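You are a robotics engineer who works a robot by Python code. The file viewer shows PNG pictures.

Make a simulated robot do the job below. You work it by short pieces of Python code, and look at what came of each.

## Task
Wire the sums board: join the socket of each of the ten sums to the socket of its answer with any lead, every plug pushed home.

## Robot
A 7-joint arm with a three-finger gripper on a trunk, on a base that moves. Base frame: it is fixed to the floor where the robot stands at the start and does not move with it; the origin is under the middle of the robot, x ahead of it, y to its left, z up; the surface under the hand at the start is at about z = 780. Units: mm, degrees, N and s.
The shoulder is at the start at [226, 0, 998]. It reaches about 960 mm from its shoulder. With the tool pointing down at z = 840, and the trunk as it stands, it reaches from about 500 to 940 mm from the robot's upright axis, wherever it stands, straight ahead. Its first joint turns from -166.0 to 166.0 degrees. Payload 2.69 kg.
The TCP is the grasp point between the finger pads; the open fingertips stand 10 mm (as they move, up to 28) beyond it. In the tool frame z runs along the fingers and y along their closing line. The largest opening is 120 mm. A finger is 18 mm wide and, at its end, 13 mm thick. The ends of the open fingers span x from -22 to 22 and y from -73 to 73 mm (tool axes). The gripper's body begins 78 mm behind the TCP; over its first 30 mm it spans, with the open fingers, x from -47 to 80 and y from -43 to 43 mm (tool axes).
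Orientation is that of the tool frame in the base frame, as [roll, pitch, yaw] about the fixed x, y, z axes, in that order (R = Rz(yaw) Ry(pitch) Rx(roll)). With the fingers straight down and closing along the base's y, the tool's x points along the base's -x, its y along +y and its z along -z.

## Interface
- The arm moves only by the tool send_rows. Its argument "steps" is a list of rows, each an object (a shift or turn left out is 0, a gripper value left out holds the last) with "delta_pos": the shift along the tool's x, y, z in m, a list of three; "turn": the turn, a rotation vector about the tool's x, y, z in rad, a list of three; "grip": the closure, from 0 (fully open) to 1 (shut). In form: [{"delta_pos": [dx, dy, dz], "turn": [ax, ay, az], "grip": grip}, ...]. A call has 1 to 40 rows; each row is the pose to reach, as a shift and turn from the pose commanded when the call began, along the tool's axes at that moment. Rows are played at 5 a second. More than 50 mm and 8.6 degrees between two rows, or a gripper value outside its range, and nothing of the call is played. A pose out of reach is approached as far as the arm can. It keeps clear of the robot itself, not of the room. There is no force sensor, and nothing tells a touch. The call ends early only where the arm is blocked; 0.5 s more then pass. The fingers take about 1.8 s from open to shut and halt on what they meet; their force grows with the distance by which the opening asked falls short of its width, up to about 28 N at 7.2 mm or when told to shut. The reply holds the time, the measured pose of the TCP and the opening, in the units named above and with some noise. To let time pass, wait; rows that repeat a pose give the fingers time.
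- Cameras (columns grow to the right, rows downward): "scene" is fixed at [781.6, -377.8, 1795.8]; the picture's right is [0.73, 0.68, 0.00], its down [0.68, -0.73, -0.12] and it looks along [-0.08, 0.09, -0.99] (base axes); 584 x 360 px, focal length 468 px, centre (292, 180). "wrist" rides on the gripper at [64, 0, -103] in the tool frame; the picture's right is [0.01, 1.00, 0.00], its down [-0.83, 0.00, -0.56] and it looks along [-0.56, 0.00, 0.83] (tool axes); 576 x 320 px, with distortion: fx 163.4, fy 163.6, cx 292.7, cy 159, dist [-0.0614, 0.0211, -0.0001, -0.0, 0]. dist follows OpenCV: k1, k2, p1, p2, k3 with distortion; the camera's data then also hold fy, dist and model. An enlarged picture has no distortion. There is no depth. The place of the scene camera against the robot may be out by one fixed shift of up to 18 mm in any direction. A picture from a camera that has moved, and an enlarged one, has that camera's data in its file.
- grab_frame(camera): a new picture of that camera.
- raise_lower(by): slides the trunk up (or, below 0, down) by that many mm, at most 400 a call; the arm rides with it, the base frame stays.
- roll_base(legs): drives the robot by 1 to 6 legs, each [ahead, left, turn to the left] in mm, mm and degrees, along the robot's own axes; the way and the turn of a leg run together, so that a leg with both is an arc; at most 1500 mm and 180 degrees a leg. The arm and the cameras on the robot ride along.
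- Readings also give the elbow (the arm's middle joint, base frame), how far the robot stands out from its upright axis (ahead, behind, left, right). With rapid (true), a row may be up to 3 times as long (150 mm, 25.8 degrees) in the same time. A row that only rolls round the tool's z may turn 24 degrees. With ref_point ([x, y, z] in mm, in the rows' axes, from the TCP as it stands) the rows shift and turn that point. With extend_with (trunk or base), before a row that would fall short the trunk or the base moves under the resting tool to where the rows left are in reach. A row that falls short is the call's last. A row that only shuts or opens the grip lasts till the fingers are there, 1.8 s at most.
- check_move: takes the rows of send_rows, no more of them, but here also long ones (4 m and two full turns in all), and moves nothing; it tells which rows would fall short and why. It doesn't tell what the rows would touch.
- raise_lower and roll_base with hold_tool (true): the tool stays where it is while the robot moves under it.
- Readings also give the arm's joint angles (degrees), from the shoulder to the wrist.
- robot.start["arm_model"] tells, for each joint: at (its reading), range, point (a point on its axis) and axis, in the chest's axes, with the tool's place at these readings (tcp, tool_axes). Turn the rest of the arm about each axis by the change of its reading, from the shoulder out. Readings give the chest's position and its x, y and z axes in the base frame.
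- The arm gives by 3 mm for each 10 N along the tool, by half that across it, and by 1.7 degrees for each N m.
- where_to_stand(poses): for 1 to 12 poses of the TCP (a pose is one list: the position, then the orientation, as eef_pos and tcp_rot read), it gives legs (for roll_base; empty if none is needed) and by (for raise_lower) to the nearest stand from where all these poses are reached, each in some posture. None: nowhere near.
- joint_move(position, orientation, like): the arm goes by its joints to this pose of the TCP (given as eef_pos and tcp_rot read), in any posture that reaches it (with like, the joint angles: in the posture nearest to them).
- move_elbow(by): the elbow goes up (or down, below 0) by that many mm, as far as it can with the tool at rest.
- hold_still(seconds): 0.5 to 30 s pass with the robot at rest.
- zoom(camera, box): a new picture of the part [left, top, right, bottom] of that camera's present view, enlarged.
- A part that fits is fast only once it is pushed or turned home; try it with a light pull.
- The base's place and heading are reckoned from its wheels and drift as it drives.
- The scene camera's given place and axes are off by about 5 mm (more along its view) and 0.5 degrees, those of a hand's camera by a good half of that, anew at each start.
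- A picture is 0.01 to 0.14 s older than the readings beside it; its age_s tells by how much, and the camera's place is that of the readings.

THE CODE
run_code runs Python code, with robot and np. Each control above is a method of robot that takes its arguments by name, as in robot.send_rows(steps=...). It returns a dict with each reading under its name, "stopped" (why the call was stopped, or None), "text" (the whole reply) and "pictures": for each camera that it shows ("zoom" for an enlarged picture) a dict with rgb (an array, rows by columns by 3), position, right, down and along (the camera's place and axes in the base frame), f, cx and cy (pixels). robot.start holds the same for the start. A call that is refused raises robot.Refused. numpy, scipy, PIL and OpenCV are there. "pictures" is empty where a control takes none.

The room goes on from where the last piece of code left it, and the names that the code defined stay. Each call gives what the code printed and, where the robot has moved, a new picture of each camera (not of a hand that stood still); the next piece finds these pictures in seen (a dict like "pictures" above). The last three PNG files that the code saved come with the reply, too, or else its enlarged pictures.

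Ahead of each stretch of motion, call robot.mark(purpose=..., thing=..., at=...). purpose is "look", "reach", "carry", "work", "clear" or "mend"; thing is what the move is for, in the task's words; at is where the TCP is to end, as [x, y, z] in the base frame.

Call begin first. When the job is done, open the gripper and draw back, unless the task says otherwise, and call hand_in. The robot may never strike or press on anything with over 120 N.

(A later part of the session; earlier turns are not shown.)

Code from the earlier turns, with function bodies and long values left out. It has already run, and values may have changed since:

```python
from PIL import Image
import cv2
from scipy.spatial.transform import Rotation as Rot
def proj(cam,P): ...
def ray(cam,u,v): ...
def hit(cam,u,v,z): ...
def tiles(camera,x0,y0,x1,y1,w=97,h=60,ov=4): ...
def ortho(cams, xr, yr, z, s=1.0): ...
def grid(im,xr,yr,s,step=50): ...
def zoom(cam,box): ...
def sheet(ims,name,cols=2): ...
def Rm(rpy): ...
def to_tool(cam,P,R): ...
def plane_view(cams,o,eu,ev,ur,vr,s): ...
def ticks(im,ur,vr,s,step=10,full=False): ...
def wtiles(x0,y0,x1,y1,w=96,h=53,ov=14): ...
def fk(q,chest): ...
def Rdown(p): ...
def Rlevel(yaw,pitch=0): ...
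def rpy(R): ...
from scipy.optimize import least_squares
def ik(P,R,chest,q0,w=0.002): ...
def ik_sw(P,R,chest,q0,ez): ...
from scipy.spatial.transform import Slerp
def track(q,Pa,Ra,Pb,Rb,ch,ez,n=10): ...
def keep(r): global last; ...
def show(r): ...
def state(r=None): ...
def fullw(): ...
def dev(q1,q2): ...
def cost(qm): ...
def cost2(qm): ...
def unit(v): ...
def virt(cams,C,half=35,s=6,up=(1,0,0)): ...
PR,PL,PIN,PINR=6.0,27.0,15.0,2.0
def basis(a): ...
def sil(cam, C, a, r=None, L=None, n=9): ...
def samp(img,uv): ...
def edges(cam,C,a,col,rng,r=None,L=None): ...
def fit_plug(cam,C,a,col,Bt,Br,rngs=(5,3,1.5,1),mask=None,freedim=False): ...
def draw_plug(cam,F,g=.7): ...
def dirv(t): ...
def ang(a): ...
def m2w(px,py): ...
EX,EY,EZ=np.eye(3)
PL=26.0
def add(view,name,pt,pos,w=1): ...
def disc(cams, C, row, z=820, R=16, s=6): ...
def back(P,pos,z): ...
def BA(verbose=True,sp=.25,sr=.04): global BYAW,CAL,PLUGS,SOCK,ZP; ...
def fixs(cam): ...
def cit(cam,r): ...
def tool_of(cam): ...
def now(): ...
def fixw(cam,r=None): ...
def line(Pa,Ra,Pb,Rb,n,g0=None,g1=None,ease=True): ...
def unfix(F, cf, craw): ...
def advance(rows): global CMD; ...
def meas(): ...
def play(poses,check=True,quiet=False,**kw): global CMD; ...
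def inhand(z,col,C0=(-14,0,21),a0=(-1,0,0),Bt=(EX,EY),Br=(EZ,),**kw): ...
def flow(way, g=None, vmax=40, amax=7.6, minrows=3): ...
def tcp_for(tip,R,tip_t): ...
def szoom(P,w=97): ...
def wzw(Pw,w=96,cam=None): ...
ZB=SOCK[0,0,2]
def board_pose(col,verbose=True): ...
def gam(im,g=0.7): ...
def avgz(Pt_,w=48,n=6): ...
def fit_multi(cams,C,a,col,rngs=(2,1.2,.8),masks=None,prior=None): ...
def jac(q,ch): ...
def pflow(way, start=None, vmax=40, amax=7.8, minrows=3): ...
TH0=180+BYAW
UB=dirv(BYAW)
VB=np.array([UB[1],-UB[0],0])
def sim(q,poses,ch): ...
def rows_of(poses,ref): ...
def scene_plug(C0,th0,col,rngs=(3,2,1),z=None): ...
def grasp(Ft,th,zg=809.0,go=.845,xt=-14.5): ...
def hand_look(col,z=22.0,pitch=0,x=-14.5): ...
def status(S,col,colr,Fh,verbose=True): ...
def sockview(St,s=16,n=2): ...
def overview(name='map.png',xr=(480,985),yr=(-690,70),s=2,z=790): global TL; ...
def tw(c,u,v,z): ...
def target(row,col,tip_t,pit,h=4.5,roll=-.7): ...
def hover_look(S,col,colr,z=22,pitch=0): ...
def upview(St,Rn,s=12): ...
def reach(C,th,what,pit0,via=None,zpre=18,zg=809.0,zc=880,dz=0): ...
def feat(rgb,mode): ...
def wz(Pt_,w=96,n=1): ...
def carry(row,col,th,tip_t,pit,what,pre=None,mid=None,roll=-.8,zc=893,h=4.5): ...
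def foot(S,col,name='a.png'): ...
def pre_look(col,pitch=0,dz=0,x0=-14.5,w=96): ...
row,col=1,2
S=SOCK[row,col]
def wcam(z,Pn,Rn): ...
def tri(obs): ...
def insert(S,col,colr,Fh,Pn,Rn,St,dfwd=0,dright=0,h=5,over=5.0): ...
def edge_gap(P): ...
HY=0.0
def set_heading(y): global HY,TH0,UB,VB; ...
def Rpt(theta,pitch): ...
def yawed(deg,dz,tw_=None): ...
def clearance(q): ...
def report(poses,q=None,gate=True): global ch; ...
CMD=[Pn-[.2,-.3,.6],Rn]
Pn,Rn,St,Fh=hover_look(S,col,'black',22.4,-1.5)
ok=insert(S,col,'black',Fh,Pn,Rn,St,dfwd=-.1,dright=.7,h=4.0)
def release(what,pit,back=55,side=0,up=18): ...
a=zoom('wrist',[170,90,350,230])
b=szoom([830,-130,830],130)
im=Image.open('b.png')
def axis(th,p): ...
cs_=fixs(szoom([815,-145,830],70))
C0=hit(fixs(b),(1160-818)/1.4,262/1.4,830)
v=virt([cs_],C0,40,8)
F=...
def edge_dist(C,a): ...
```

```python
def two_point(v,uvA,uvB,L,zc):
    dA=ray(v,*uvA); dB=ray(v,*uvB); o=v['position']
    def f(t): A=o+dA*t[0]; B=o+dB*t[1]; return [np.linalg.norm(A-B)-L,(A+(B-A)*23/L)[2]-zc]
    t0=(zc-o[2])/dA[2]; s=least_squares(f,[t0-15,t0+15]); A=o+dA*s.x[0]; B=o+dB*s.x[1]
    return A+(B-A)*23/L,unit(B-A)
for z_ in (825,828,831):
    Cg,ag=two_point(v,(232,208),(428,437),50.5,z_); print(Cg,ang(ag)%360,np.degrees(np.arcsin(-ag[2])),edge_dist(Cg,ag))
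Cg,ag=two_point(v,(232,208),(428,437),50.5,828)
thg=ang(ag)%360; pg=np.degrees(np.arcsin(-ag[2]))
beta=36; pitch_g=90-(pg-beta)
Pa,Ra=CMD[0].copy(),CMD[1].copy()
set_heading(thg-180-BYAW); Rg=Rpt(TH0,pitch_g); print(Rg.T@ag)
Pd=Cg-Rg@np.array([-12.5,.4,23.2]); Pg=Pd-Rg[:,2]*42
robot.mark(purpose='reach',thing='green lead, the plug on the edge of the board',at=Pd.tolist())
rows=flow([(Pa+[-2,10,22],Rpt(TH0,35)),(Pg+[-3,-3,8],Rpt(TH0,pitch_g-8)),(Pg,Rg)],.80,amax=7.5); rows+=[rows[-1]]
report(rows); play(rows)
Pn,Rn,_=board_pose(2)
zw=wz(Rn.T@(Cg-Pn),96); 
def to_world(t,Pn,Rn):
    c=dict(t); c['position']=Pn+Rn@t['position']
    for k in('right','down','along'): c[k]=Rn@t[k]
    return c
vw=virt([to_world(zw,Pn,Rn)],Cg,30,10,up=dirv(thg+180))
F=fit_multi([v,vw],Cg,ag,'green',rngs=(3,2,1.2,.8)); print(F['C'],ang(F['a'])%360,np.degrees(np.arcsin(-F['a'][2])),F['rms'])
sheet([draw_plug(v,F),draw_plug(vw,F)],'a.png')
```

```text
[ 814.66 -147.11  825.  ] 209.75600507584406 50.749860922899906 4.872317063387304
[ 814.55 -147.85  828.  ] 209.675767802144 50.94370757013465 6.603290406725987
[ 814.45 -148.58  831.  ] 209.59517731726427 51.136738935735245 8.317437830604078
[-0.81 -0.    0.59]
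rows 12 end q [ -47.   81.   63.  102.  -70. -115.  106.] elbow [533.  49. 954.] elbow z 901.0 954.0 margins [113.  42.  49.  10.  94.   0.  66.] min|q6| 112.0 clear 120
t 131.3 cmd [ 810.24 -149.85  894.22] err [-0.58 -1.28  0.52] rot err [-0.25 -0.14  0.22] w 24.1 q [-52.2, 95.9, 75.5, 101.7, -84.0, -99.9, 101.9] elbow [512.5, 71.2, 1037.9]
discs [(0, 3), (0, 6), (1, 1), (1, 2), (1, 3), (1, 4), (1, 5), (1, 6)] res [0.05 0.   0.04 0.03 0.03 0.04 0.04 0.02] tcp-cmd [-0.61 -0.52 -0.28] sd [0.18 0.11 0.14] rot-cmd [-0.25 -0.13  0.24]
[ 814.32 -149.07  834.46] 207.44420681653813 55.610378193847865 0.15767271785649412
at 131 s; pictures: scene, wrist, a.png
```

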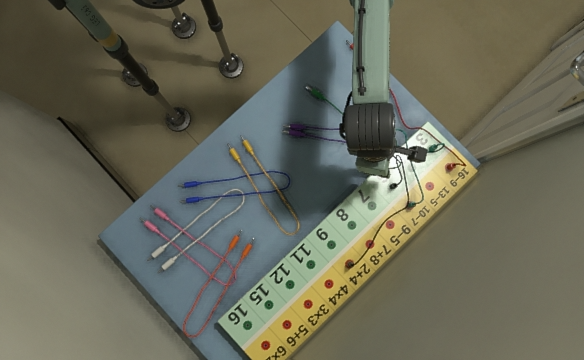

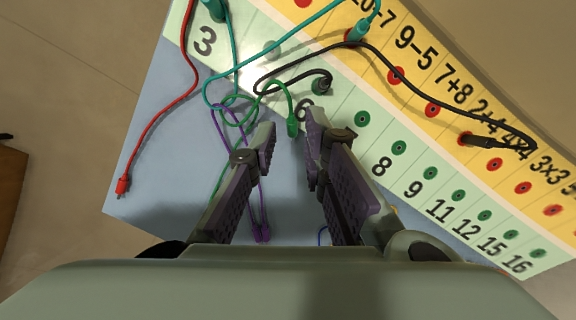

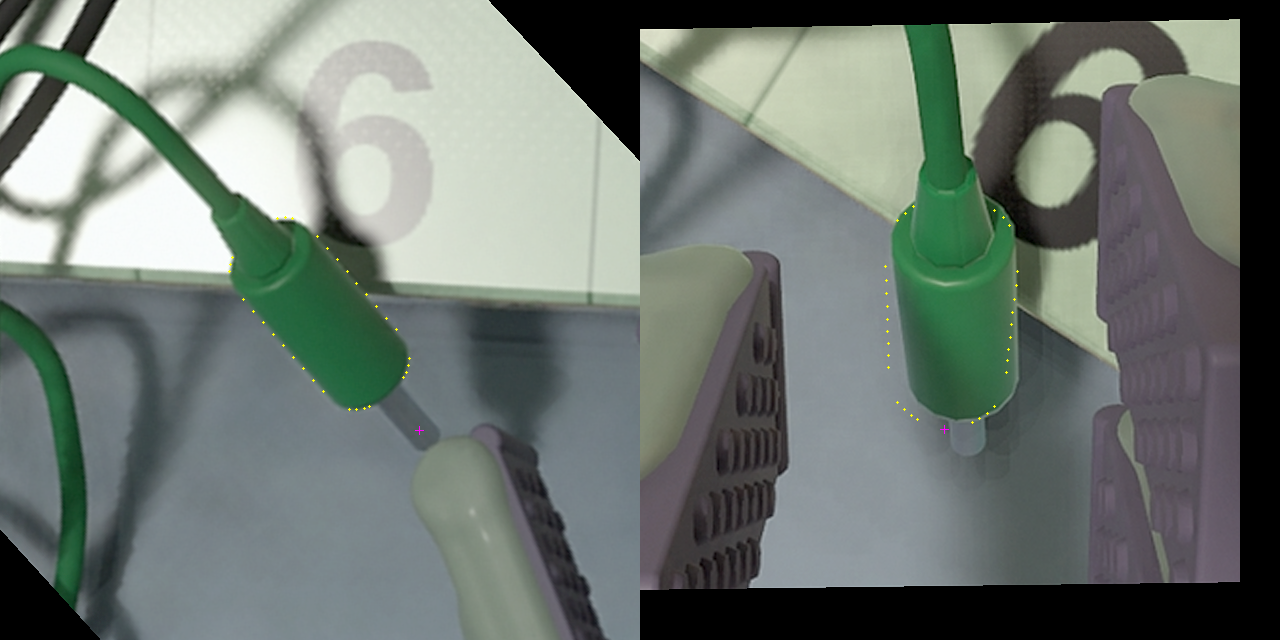

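```python
A,e1=tri([(v,232,208),(vw,306,174)]); B,e2=tri([(v,428,437),(vw,328,439)])
print(A,e1,B,e2,np.linalg.norm(A-B)); ag=unit(B-A); Cg=A+ag*23
print(Cg,ang(ag)%360,np.degrees(np.arcsin(-ag[2])),edge_dist(Cg,ag))
F=fit_plug(vw,Cg,ag,'green',[vw['right'],vw['down']],[vw['along']],rngs=(1,.7)); print(F['C'],ang(F['a'])%360,np.degrees(np.arcsin(-F['a'][2])))
G=dict(C=Cg,a=ag,r=PR,L=PL)
sheet([draw_plug(v,G),draw_plug(vw,G)],'a.png')
```

```text
[ 827.   -141.52  849.14] [0.0, 0.0] [ 800.16 -158.44  813.3 ] [0.9, 0.9] 47.86975396707593
[ 814.11 -149.65  831.92] 212.2278141214472 48.48062299338603 9.279147596501515
[ 813.95 -149.91  831.95] 209.49770582612365 48.44076920054525
at 131 s; pictures: a.png
```

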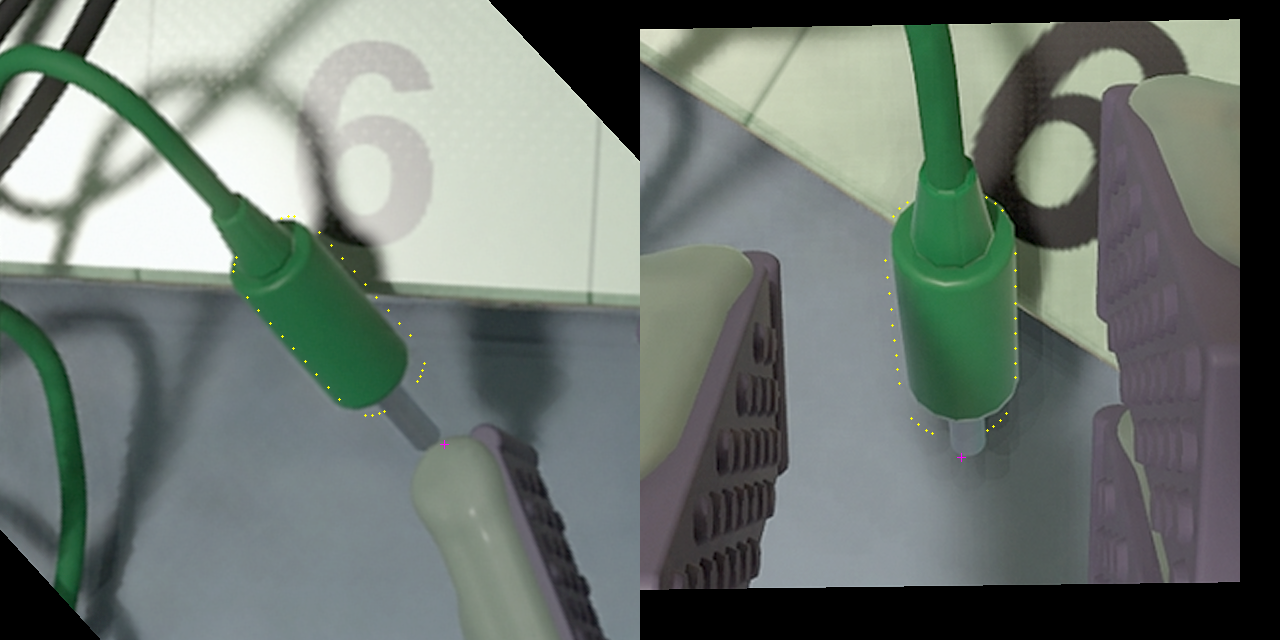

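```python
Cg1=back(Cg,vw['position'],829.0); vw1=vw
set_heading(212.3-180-BYAW); Rg=Rpt(TH0,pitch_g)
Pd=Cg1-Rg@np.array([-12.5,.4,23.2])-(Pn-CMD[0])
print(Pd,'low corner',Pd+Rg@np.array([-22,15,27]))
Pa,Ra=CMD[0].copy(),CMD[1].copy()
rows=line(Pa,Ra,Pd,Rg,6,.8,.8); rows+=[rows[-1]]
play(rows)
Pn,Rn,_=board_pose(2)
zw=wz([-12.5,0,23],96); vw=virt([to_world(zw,Pn,Rn)],Cg1,30,10,up=dirv(32))
Image.fromarray(ticks(gam(vw['rgb'],.6),(0,600),(0,600),1,50)).save('a.png')
```

```text
[ 819.29 -145.74  854.92] low corner [ 815.22 -166.06  823.16]
t 132.7 cmd [ 819.29 -145.74  854.92] err [ 0.07 -0.77 -0.18] rot err [-0.18  0.07  0.07] w 24.1 q [-51.9, 92.8, 78.8, 101.3, -80.2, -97.9, 100.0] elbow [516.3, 72.3, 1015.1]
discs [(0, 4), (0, 5), (0, 6), (1, 1), (1, 2), (1, 3), (1, 4), (1, 5), (1, 6)] res [0.02 0.06 0.06 0.05 0.09 0.01 0.04 0.03 0.02] tcp-cmd [-0.6   0.18 -0.45] sd [0.13 0.09 0.13] rot-cmd [-0.22  0.07  0.05]
at 133 s; pictures: scene, wrist, a.png
```

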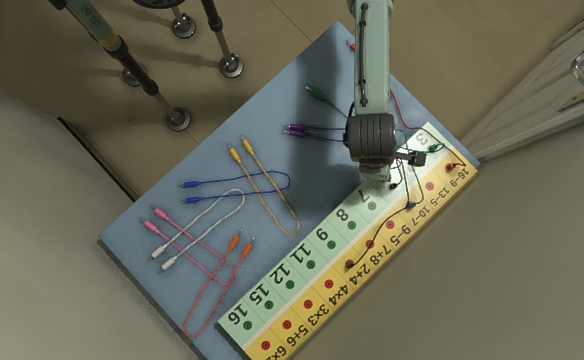

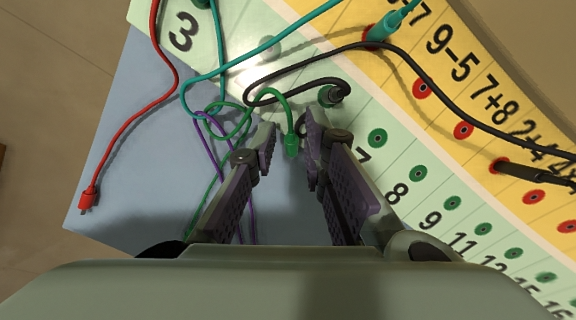

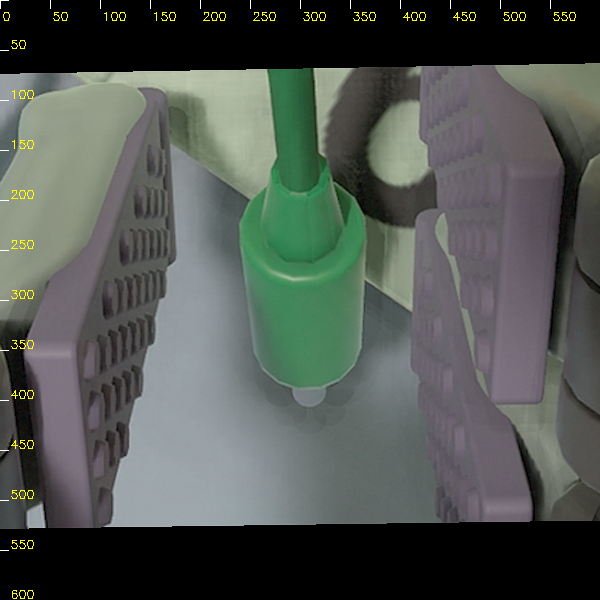

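```python
A,e1=tri([(vw1,306,174),(vw,300,174)]); B,e2=tri([(vw1,328,439),(vw,310,389)])
print(A,e1,B,e2,np.linalg.norm(A-B))
A3,e1=tri([(v,232,208),(vw1,306,174),(vw,300,174)]); B3,e2=tri([(v,428,437),(vw1,328,439),(vw,310,389)]); print(A3,e1,B3,e2,np.linalg.norm(A3-B3))
for A_,B_ in ((A,B),(A3,B3)):
    ag=unit(B_-A_); Cg=(A_+B_)/2-ag*1.5; print('tool',Rn.T@(Cg-Pn),Rn.T@ag,np.degrees(np.arcsin((Rn.T@ag)[2])))
Ft=fit_plug(zw,[-12.5,.5,23.2],[-.81,0,.59],'green',[EX,EY,EZ],[EY,EZ],rngs=(2,1.2,.8)); print(Ft['C'],Ft['a'],Ft['rms'])
Image.fromarray(draw_plug(zw,Ft,.6)).resize((1152,640),Image.BICUBIC).save('a.png')
```

```text
[ 826.77 -141.72  844.07] [0.1, 0.1] [ 799.37 -159.9   804.54] [0.0, 0.0] 51.41885337794091
[ 827.14 -141.43  848.24] [0.2, 0.2, 0.3] [ 800.48 -158.47  811.66] [1.4, 0.6, 0.9] 48.3728291052232
tool [-13.77   1.34  26.37] [-0.81  0.01  0.58] 35.48881646999944
tool [-11.26   1.04  21.22] [-0.83  0.    0.56] 34.375774493080954
[-16.72   1.29  32.58] [-0.84  0.02  0.55] 0.17071650780430056
at 133 s; pictures: a.png
```

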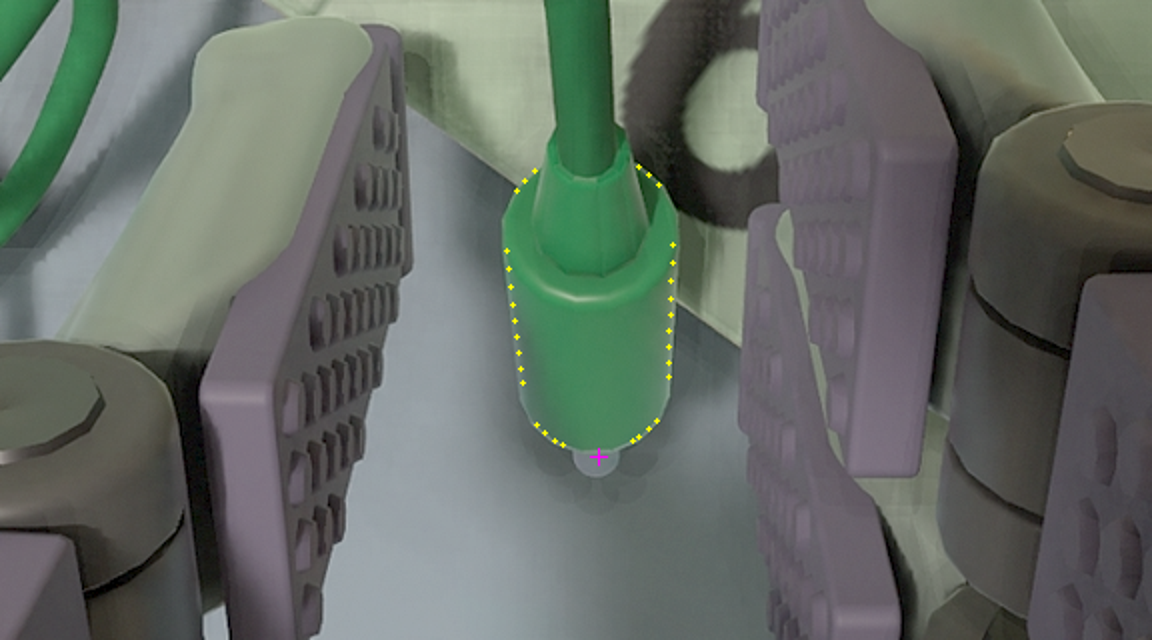

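```python
Pa,Ra=CMD[0].copy(),CMD[1].copy()
Pd=Pa+Ra@np.array([-1.65,.8,1.15])
play([(Pd,Ra,.84),(Pd,Ra,1.0)])
Pn,Rn,_=board_pose(2)
zw=wz([-12.5,0,24],72)
Ft=fit_plug(zw,[-12.1,.4,25.2],[-.814,0,.58],'green',[EX,EY],[EY,EZ],rngs=(2,1.2,.8)); print(Ft['C'],Ft['a'],Ft['rms'])
Image.fromarray(draw_plug(zw,Ft,.6)).resize((1152,640),Image.BICUBIC).save('a.png')
```

```text
t 133.6 cmd [ 818.62 -147.11  853.38] err [ 0.21 -0.79  0.6 ] rot err [-0.23 -0.    0.05] w 11.7 q [-51.8, 92.7, 78.9, 101.4, -80.1, -97.9, 99.8] elbow [516.3, 72.3, 1015.1]
discs [(0, 4), (0, 5), (0, 6), (1, 2), (1, 3), (1, 4), (1, 5), (1, 6)] res [0.02 0.05 0.05 0.01 0.01 0.01 0.02 0.02] tcp-cmd [-0.08  0.15  0.19] sd [0.14 0.09 0.19] rot-cmd [-0.23  0.01  0.04]
[-12.2    0.24  25.2 ] [-0.8  -0.01  0.6 ] 0.2004739895649462
at 134 s; pictures: scene, wrist, a.png
```

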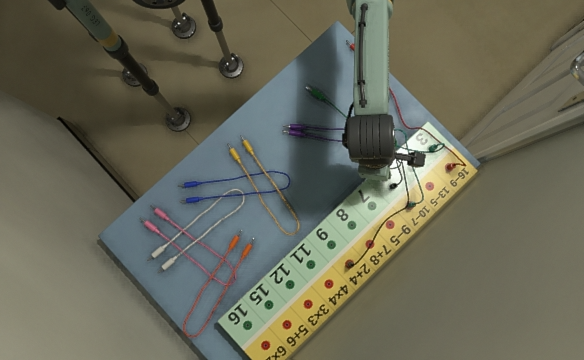

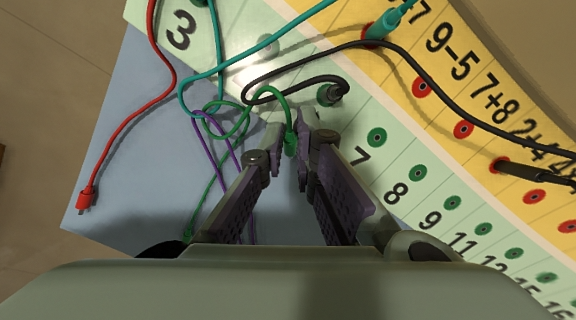

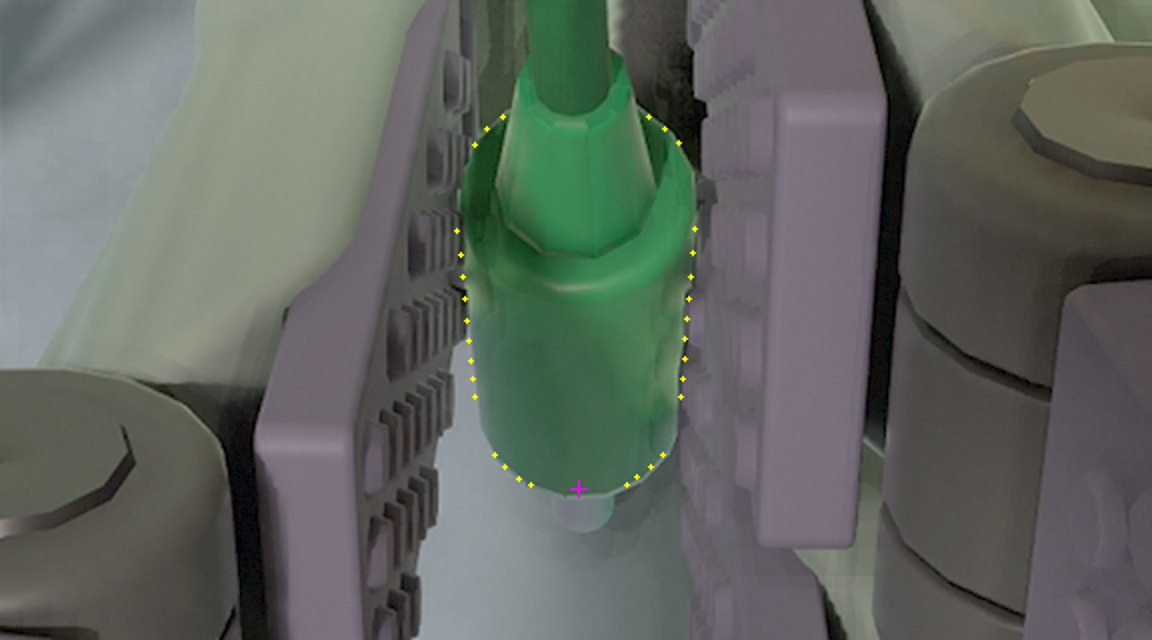

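```python
def hand_axis(zw,uvA,uvB,zc,L=51.0):
    dA=ray(zw,*uvA); dB=ray(zw,*uvB); o=zw['position']
    def f(t): A=o+dA*t[0]; B=o+dB*t[1]; return [np.linalg.norm(A-B)-L,(A+(B-A)*23/L)[2]-zc]
    s=least_squares(f,[115,165]); A=o+dA*s.x[0]; B=o+dB*s.x[1]
    return A+(B-A)*23/L,unit(B-A),B
F0=fit_plug(zw,[-12.1,.4,25.2],[-.814,0,.58],'green',[EX,EY,EZ],[EY,EZ],rngs=(2,1.2,.8)); print('free depth',F0['C'])
for zc_ in (24,25.2,26.5): print(hand_axis(zw,(285,44),(291.5,250.5),zc_))
Ch,ah,tip_t=hand_axis(zw,(285,44),(291.5,250.5),25.2); pit=np.degrees(np.arctan2(ah[2],-ah[0])); print(pit)
row,col=0,1; S=SOCK[row,col]; h_old=HY
set_heading(-20)
Rt=Rpt(TH0,pit); Rt=Rot.align_vectors([[0,0,-1]],[Rt@ah])[0].as_matrix()@Rt
robot.mark(purpose='carry',thing='green plug to the socket of 13-5',at=tcp_for(S-[0,0,15],Rt,tip_t).tolist())
Pa,Ra=CMD[0].copy(),CMD[1].copy(); sl=Slerp([0,1],Rot.from_matrix([Ra,Rt])); t0_=Pa+Ra@tip_t; print(t0_)
def at(tipw,s): R=sl(s).as_matrix(); return (tcp_for(tipw,R,tip_t),R)
rows=flow([at(t0_+[-2,0,22],.03),at(np.array([815,-135,868.]),.3),at(np.array([862,-103,884.]),.65),at(S+[-8,0,48],.97),at(S+[0,0,10],1)],1.0,vmax=28,amax=6.5); rows+=[rows[-1]]*2
report(rows); play(rows)
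def steep_look(S,col,name='a.png'):
    Pn,Rn,obs=board_pose(col); St=Rn.T@(S-Pn); print('socket in tool',St,'tip-socket',Pn+Rn@tip_t-S)
    c=avgz(St,48,5); v=plane_view([c],St,Rn.T@VB,-(Rn.T@UB),(-11,11),(-14,12),28).astype(float)
    far=S[0]>SOCK[1,col,0]+20
    ch_=(v[...,1]+v[...,2])/(v[...,0]+5) if far else (v[...,0]+v[...,2])/(v[...,1]+5)
    e=cv2.GaussianBlur(ch_,(0,0),2.5); roi=e[int(17.6*28):22*28,7*28:15*28]; lo,hi=np.percentile(roi,[1,99]); d=(hi-lo)*.15; e=np.clip((e-lo+d)/(hi-lo+2*d),0,1)*255
    d_=Rn@unit(St-c['position']); print('view elevation',np.degrees(np.arcsin(-d_[2])))
    sheet([ticks(gam(v),(-11,11),(-14,12),28,2),ticks(np.stack([e,e,e],-1).astype(np.uint8),(-11,11),(-14,12),28,2)],name)
    return Pn,Rn,St
Pn,Rn,St=steep_look(S,col)
a=zoom('wrist',[180,70,400,240]); b=szoom([880,-100,830],130)
sheet([gam(x['rgb'],.6) for x in (a,b)],'b.png')
im=Image.open('b.png'); im.resize((int(im.width*1.4),int(im.height*1.4)),Image.BICUBIC).save('b.png')
```

```text
free depth [-14.84   0.2   30.11]
(array([-11.53,   0.23,  24.  ]), array([-0.82,  0.  ,  0.58]), array([-34.41,   0.33,  40.14]))
(array([-12.17,   0.21,  25.2 ]), array([-0.82,  0.  ,  0.57]), array([-35.13,   0.32,  41.23]))
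(array([-12.87,   0.18,  26.5 ]), array([-0.82,  0.  ,  0.57]), array([-35.9 ,   0.3 ,  42.41]))
34.92398184038651
[ 799.08 -159.83  804.49]
rows 16 end q [-70.  76.  74. 104. -72. -53. 172.] elbow [418. 127. 912.] elbow z 910.0 1030.0 margins [94. 29. 69. 37. 83. 17.  0.] min|q6| 53.0 clear 164
t 136.9 cmd [909.58 -92.51 882.98] err [-0.65 -0.49  0.29] rot err [-0.01 -0.15  0.15] w 11.7 q [-69.8, 74.4, 73.9, 104.2, -71.0, -54.1, 172.2] elbow [416.5, 126.9, 908.7]
discs [(0, 3), (1, 3), (1, 4), (1, 5)] res [0.02 0.02 0.02 0.02] tcp-cmd [-1.02 -0.44 -0.33] sd [0.22 0.18 0.28] rot-cmd [ 0.   -0.12  0.13]
socket in tool [-42.72  -0.37  47.31] tip-socket [-0.89 -0.41  9.7 ]
view elevation 68.9886802247365
at 137 s; pictures: scene, wrist, a.png, b.png
```

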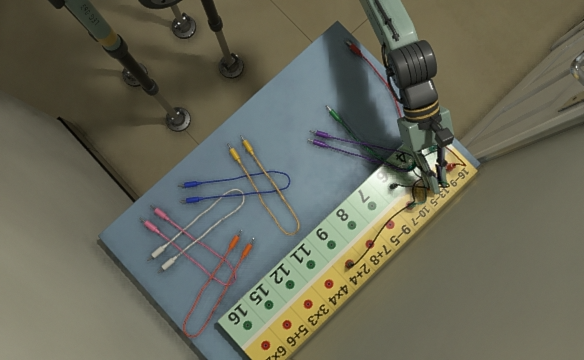

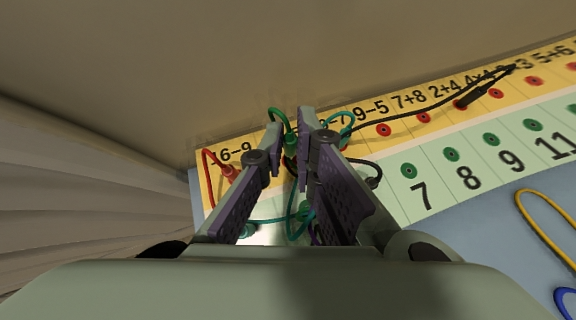

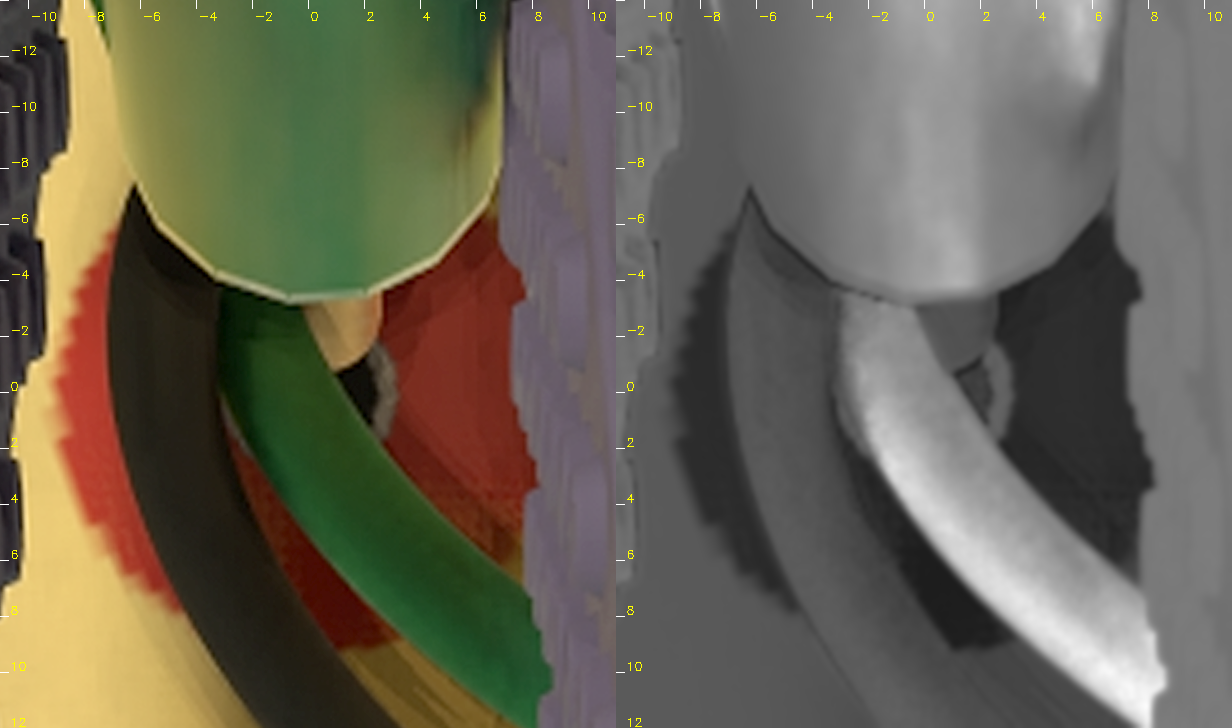

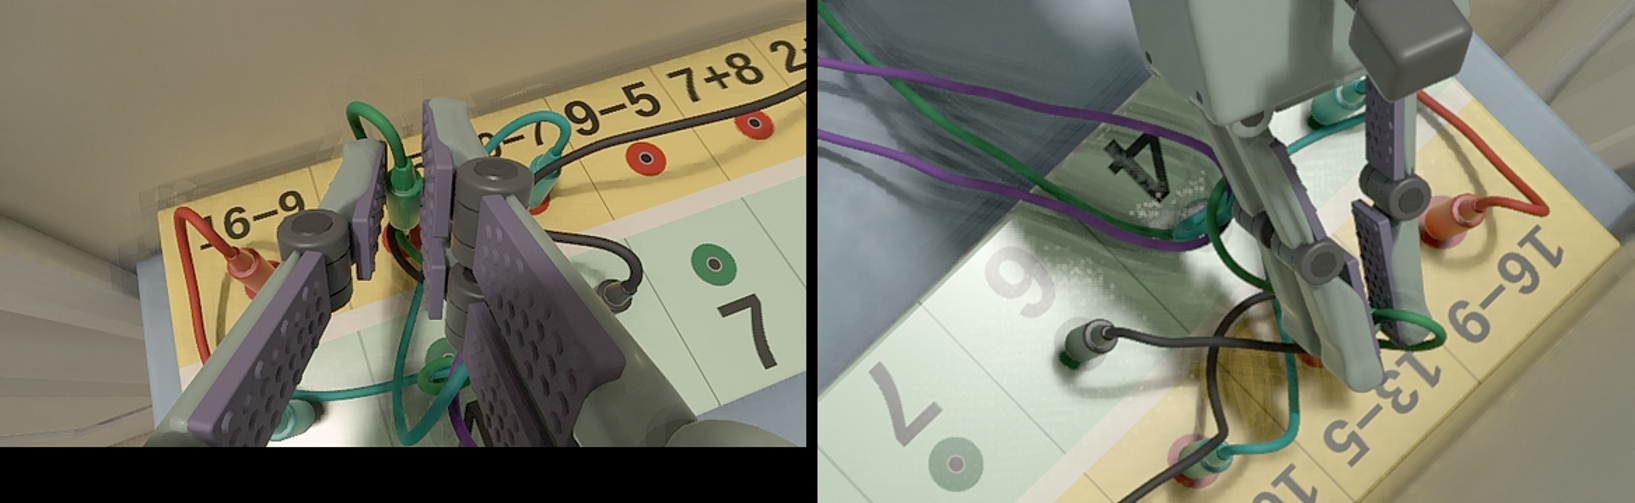

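```python
a=zoom('wrist',[255,95,345,185]); b=szoom([910,-105,840],60); c=zoom('wrist',[255,160,345,250]); d=szoom([780,-130,800],170)
sheet([gam(x['rgb'],.55) for x in (a,b,c,d)],'a.png')
im=Image.open('a.png'); im.resize((int(im.width*1.4),int(im.height*1.4)),Image.BICUBIC).save('a.png')
```

```text
at 137 s; pictures: a.png
```

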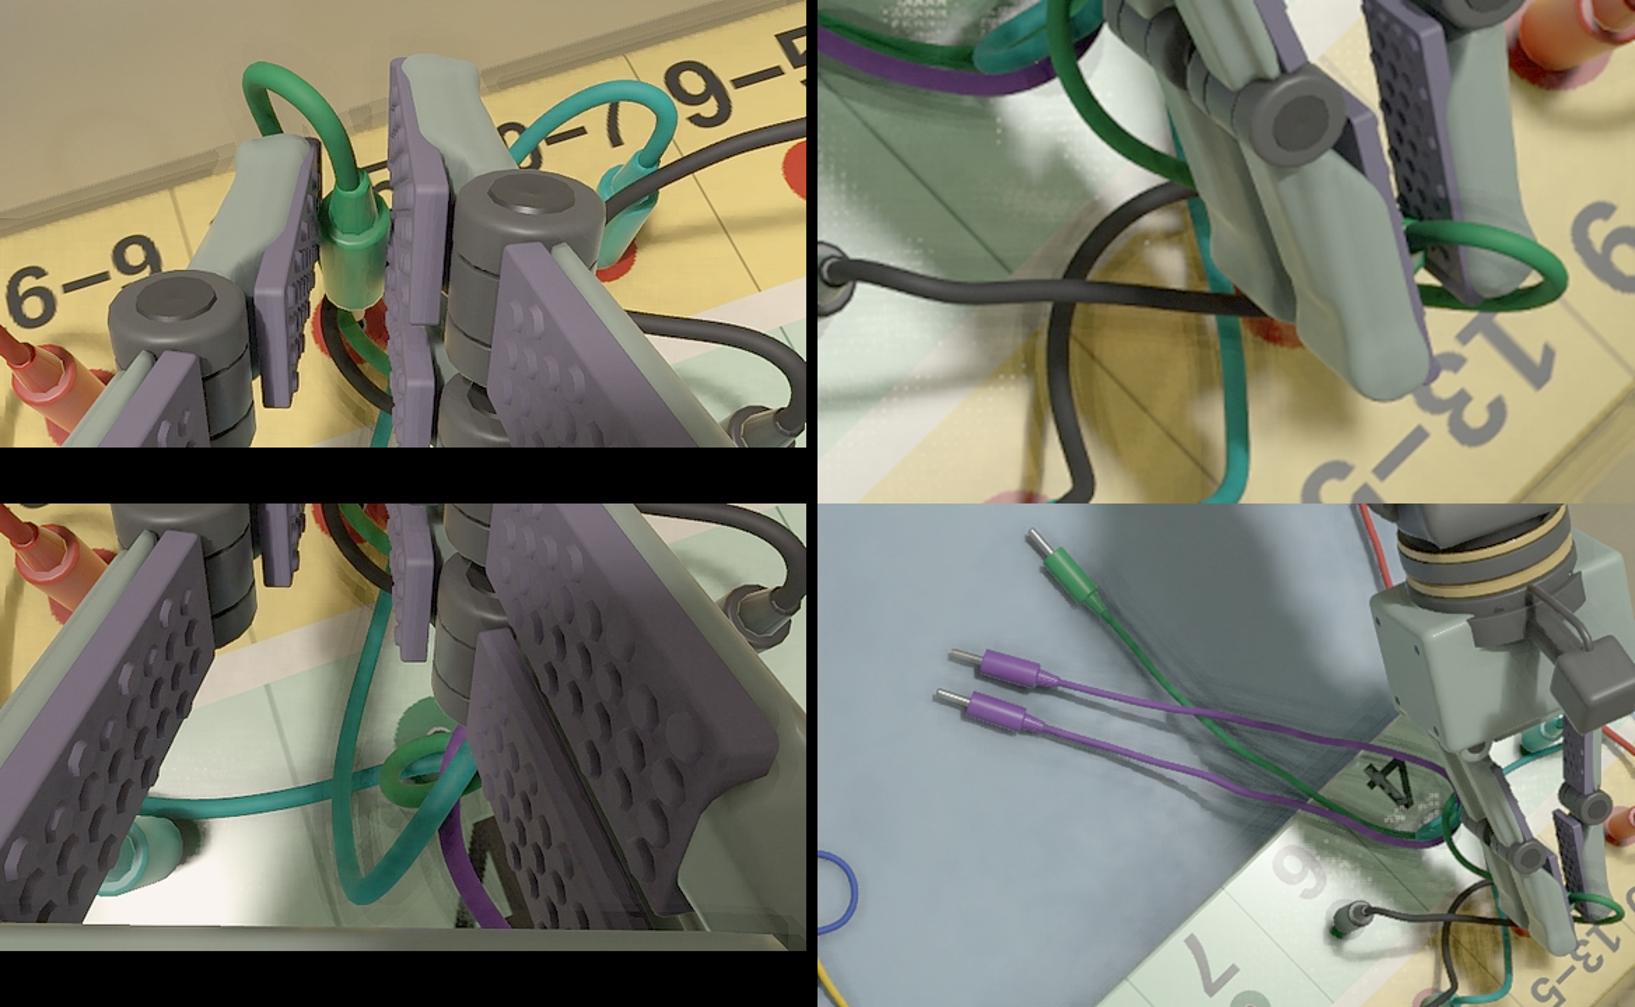

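```python
def upright(hd):
    set_heading(hd); R=Rpt(TH0,pit); return Rot.align_vectors([[0,0,-1]],[R@ah])[0].as_matrix()@R
def pose_at(off,hd):
    R=upright(hd); return (tcp_for(S+np.array(off,float),R,tip_t),R)
robot.mark(purpose='mend',thing='push the green and black leads off the socket of 13-5',at=pose_at([-14,20,5],0)[0].tolist())
rows=flow([pose_at([-5,8,6],-14),pose_at([-16,21,5],0),pose_at([-7,10,6],6),pose_at([.5,.3,9],10)],1.0,vmax=9,amax=5); rows+=[rows[-1]]*2
report(rows); play(rows)
Pn,Rn,St=steep_look(S,col)
a=zoom('wrist',[235,90,365,220]); b=szoom([900,-100,840],90)
sheet([gam(x['rgb'],.55) for x in (a,b)],'b.png')
im=Image.open('b.png'); im.resize((int(im.width*1.4),int(im.height*1.4)),Image.BICUBIC).save('b.png')
```

```text
rows 11 end q [-63.  74.  76. 113. -37. -74. 128.] elbow [457. 103. 905.] elbow z 899.0 906.0 margins [93. 50. 71. 33. 96. 41.  4.] min|q6| 55.0 clear 145
t 139.6 cmd [908.98 -99.21 881.98] err [-0.25 -0.92  0.7 ] rot err [-0.1  -0.17  0.06] w 11.7 q [-62.6, 74.9, 76.0, 112.8, -37.5, -73.7, 127.5] elbow [457.3, 104.4, 907.0]
discs [(0, 4), (1, 4)] res [0.07 0.07] tcp-cmd [-0.48  0.15  0.5 ] sd [0.25 0.35 0.34] rot-cmd [-0.09 -0.14  0.08]
socket in tool [-43.06   0.69  46.52] tip-socket [0.14 0.38 9.53]
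view elevation 69.23115398723927
at 140 s; pictures: scene, wrist, a.png, b.png
```

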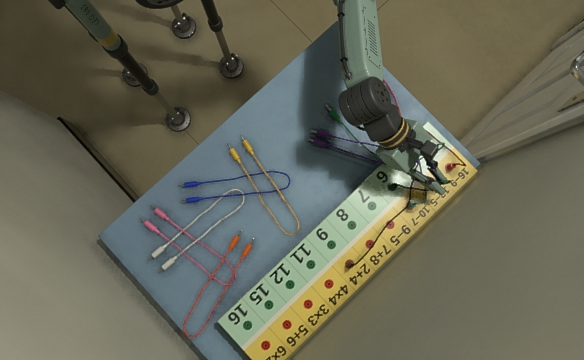

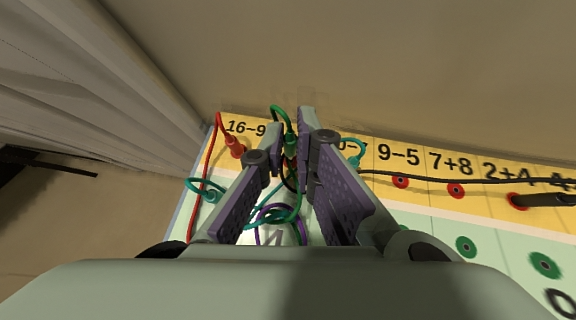

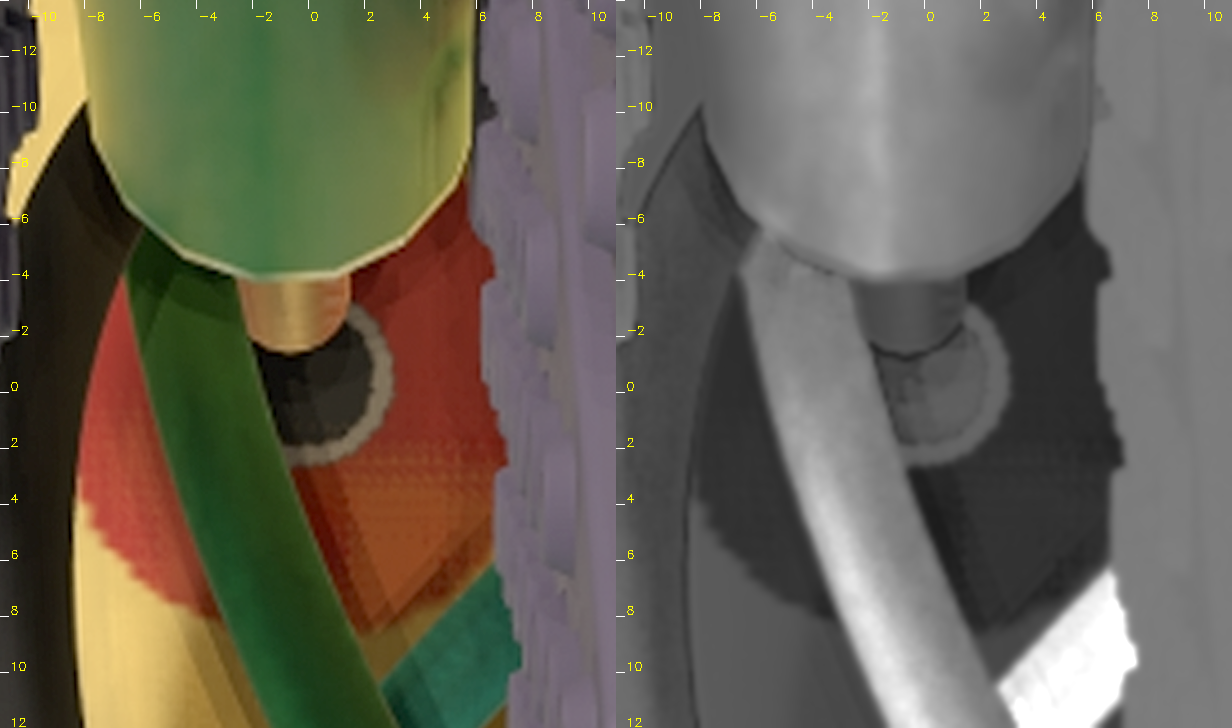

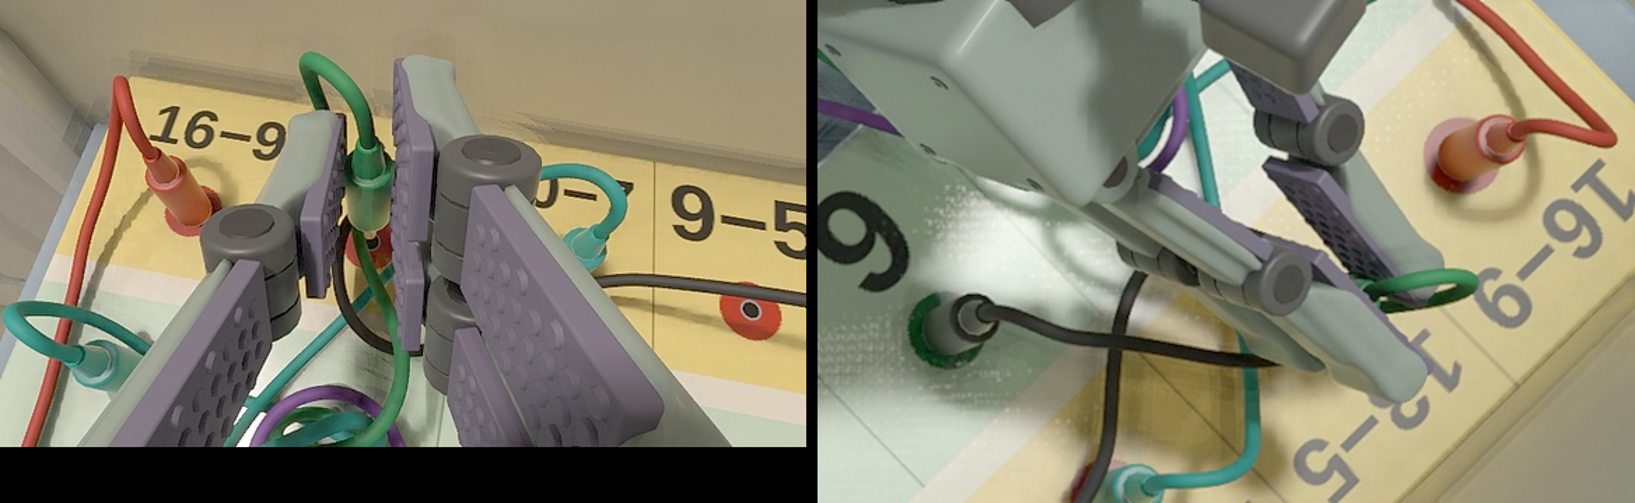

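```python
Pa,Ra=CMD[0].copy(),CMD[1].copy(); B=Pa+UB*.35+VB*.45
robot.mark(purpose='work',thing='push the green plug home in the socket of 13-5',at=(B-[0,0,24.5]).tolist())
play([(B-[0,0,z_],Ra,1) for z_ in (3,6.5,8.3,10.5,13.5,16.5)])
Pn,Rn,St=steep_look(S,col)
a=zoom('wrist',[235,90,365,220]); b=szoom([900,-100,840],90)
sheet([gam(x['rgb'],.55) for x in (a,b)],'b.png')
im=Image.open('b.png'); im.resize((int(im.width*1.4),int(im.height*1.4)),Image.BICUBIC).save('b.png')
```

```text
t 141.2 cmd [909.38 -99.62 865.48] err [-0.76 -0.22  2.09] rot err [ 0.01 -0.26  0.14] w 11.7 q [-63.0, 73.5, 77.5, 113.0, -35.5, -72.6, 127.1] elbow [455.0, 105.6, 897.6]
discs [(0, 4)] res [0.01] tcp-cmd [-0.69 -0.85  1.68] sd [0.29 0.61 0.56] rot-cmd [-0.02 -0.26  0.13]
socket in tool [-30.58  -0.69  37.69] tip-socket [ 0.44 -0.94 -5.76]
view elevation 67.19852430613317
at 141 s; pictures: scene, wrist, a.png, b.png
```

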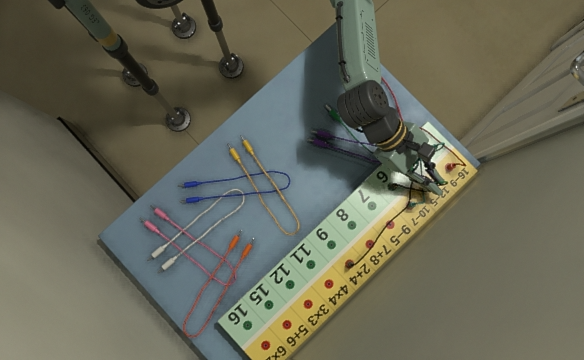

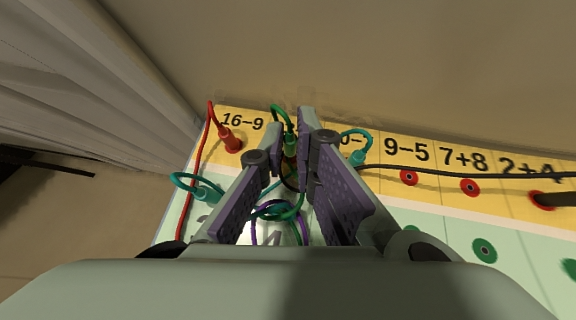

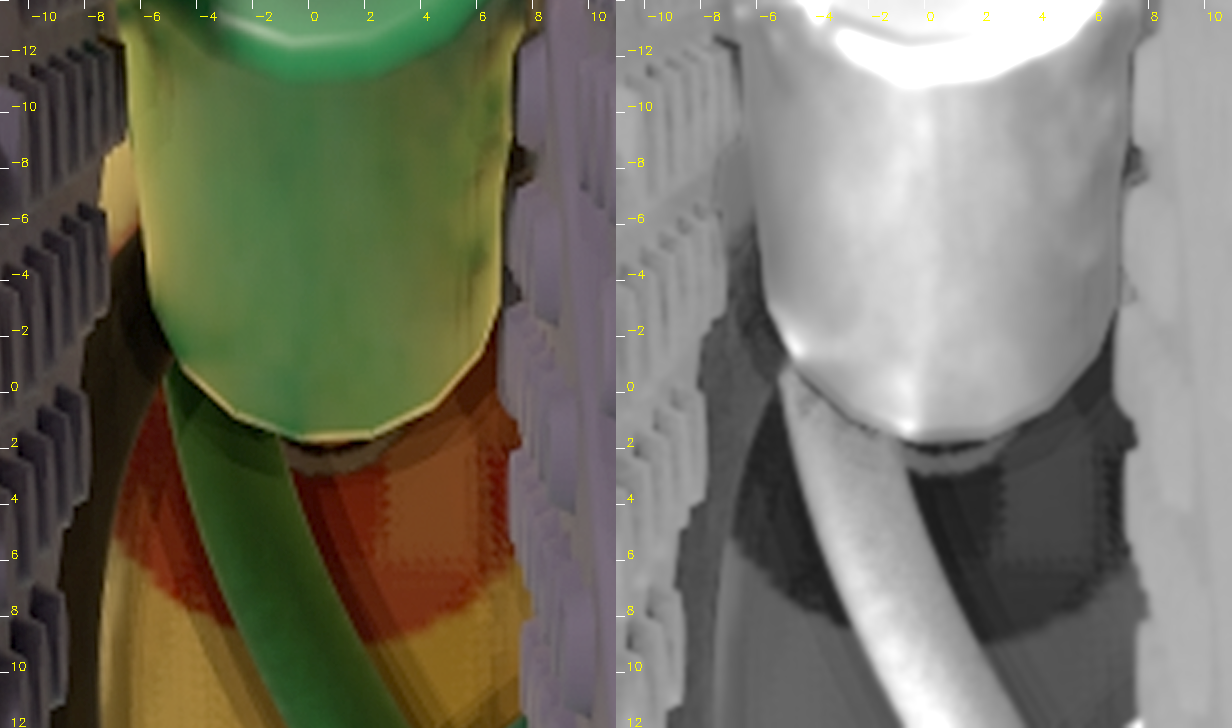

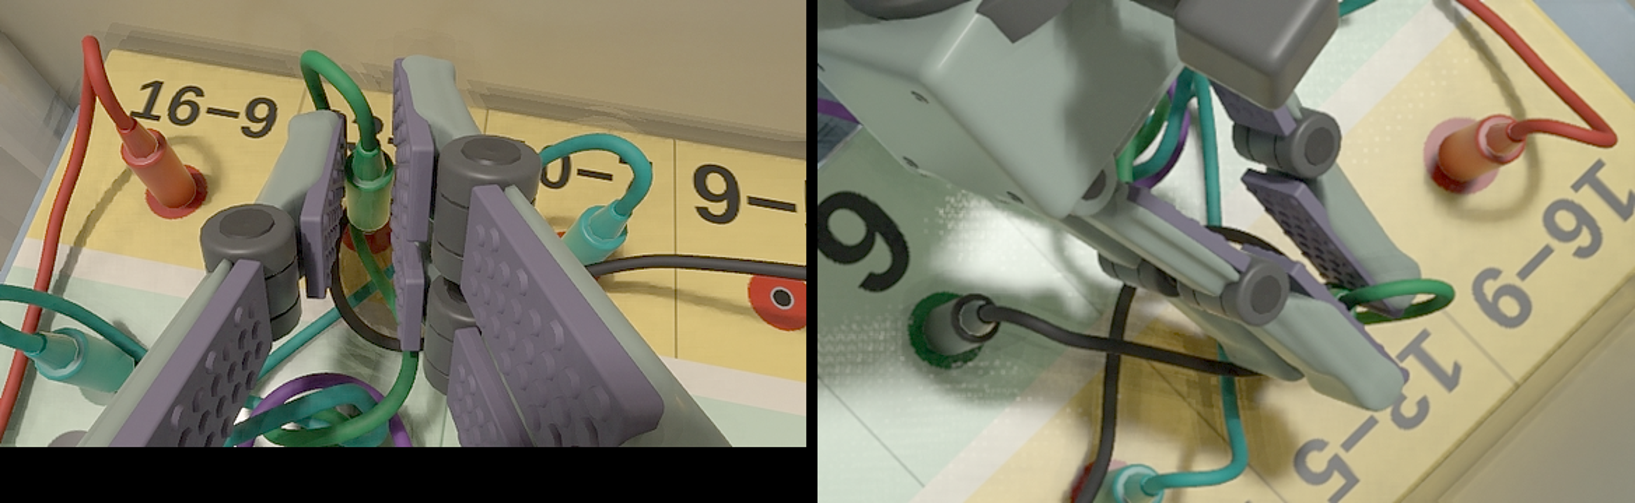

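```python
Pa,Ra=CMD[0].copy(),CMD[1].copy(); piv=Pa+Ra@tip_t
def spin(deg,dz=0):
    R=Rot.from_euler('z',deg,degrees=True).as_matrix()@Ra; return (piv+[0,0,dz]-R@tip_t,R,1.0)
rows=[spin(d_,1.2) for d_ in (2,6,12,18,24,30,36,42,48,53,56,57)]
robot.mark(purpose='mend',thing='swing the green lead out from under its plug',at=rows[-1][0].tolist())
report(rows); print(robot.check_move(steps=rows_of(rows,CMD))['text'])
```

```text
rows 12 end q [ -34.   85.   83.   86.  -30. -115.   80.] elbow [584. -22. 965.] elbow z 899.0 965.0 margins [102.  39.  64.  34. 130.   0.  47.] min|q6| 75.0 clear 128
every row is in reach
at 141 s; pictures: scene, wrist
```

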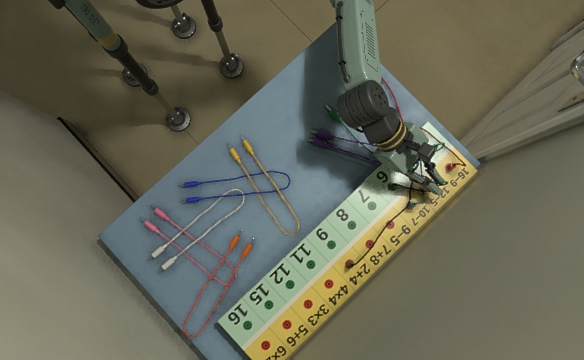

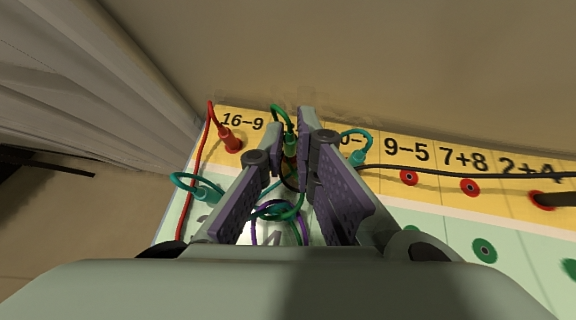

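```python
rows=[spin(d_,1.2) for d_ in (1,3.5,7,11,15,19,23,27,31,35,39,43,47,51,54,56,56.5)]
play(rows); set_heading(66.5)
Pn,Rn,St=steep_look(S,col)
a=zoom('wrist',[225,80,375,230]); b=szoom([900,-100,840],90)
sheet([gam(x['rgb'],.55) for x in (a,b)],'b.png')
im=Image.open('b.png'); im.resize((int(im.width*1.4),int(im.height*1.4)),Image.BICUBIC).save('b.png')
```

```text
t 145.2 cmd [ 916.7  -110.32  866.68] err [ 0.19 -1.    1.02] rot err [-0.07 -0.34  0.03] w 11.7 q [-33.4, 83.3, 81.9, 86.7, -27.9, -115.1, 81.4] elbow [581.3, -23.2, 957.8]
no discs
socket in tool [-30.14  -0.56  37.37] tip-socket [ 0.9  -0.11 -6.3 ]
view elevation 67.38382693032791
at 145 s; pictures: scene, wrist, a.png, b.png
```

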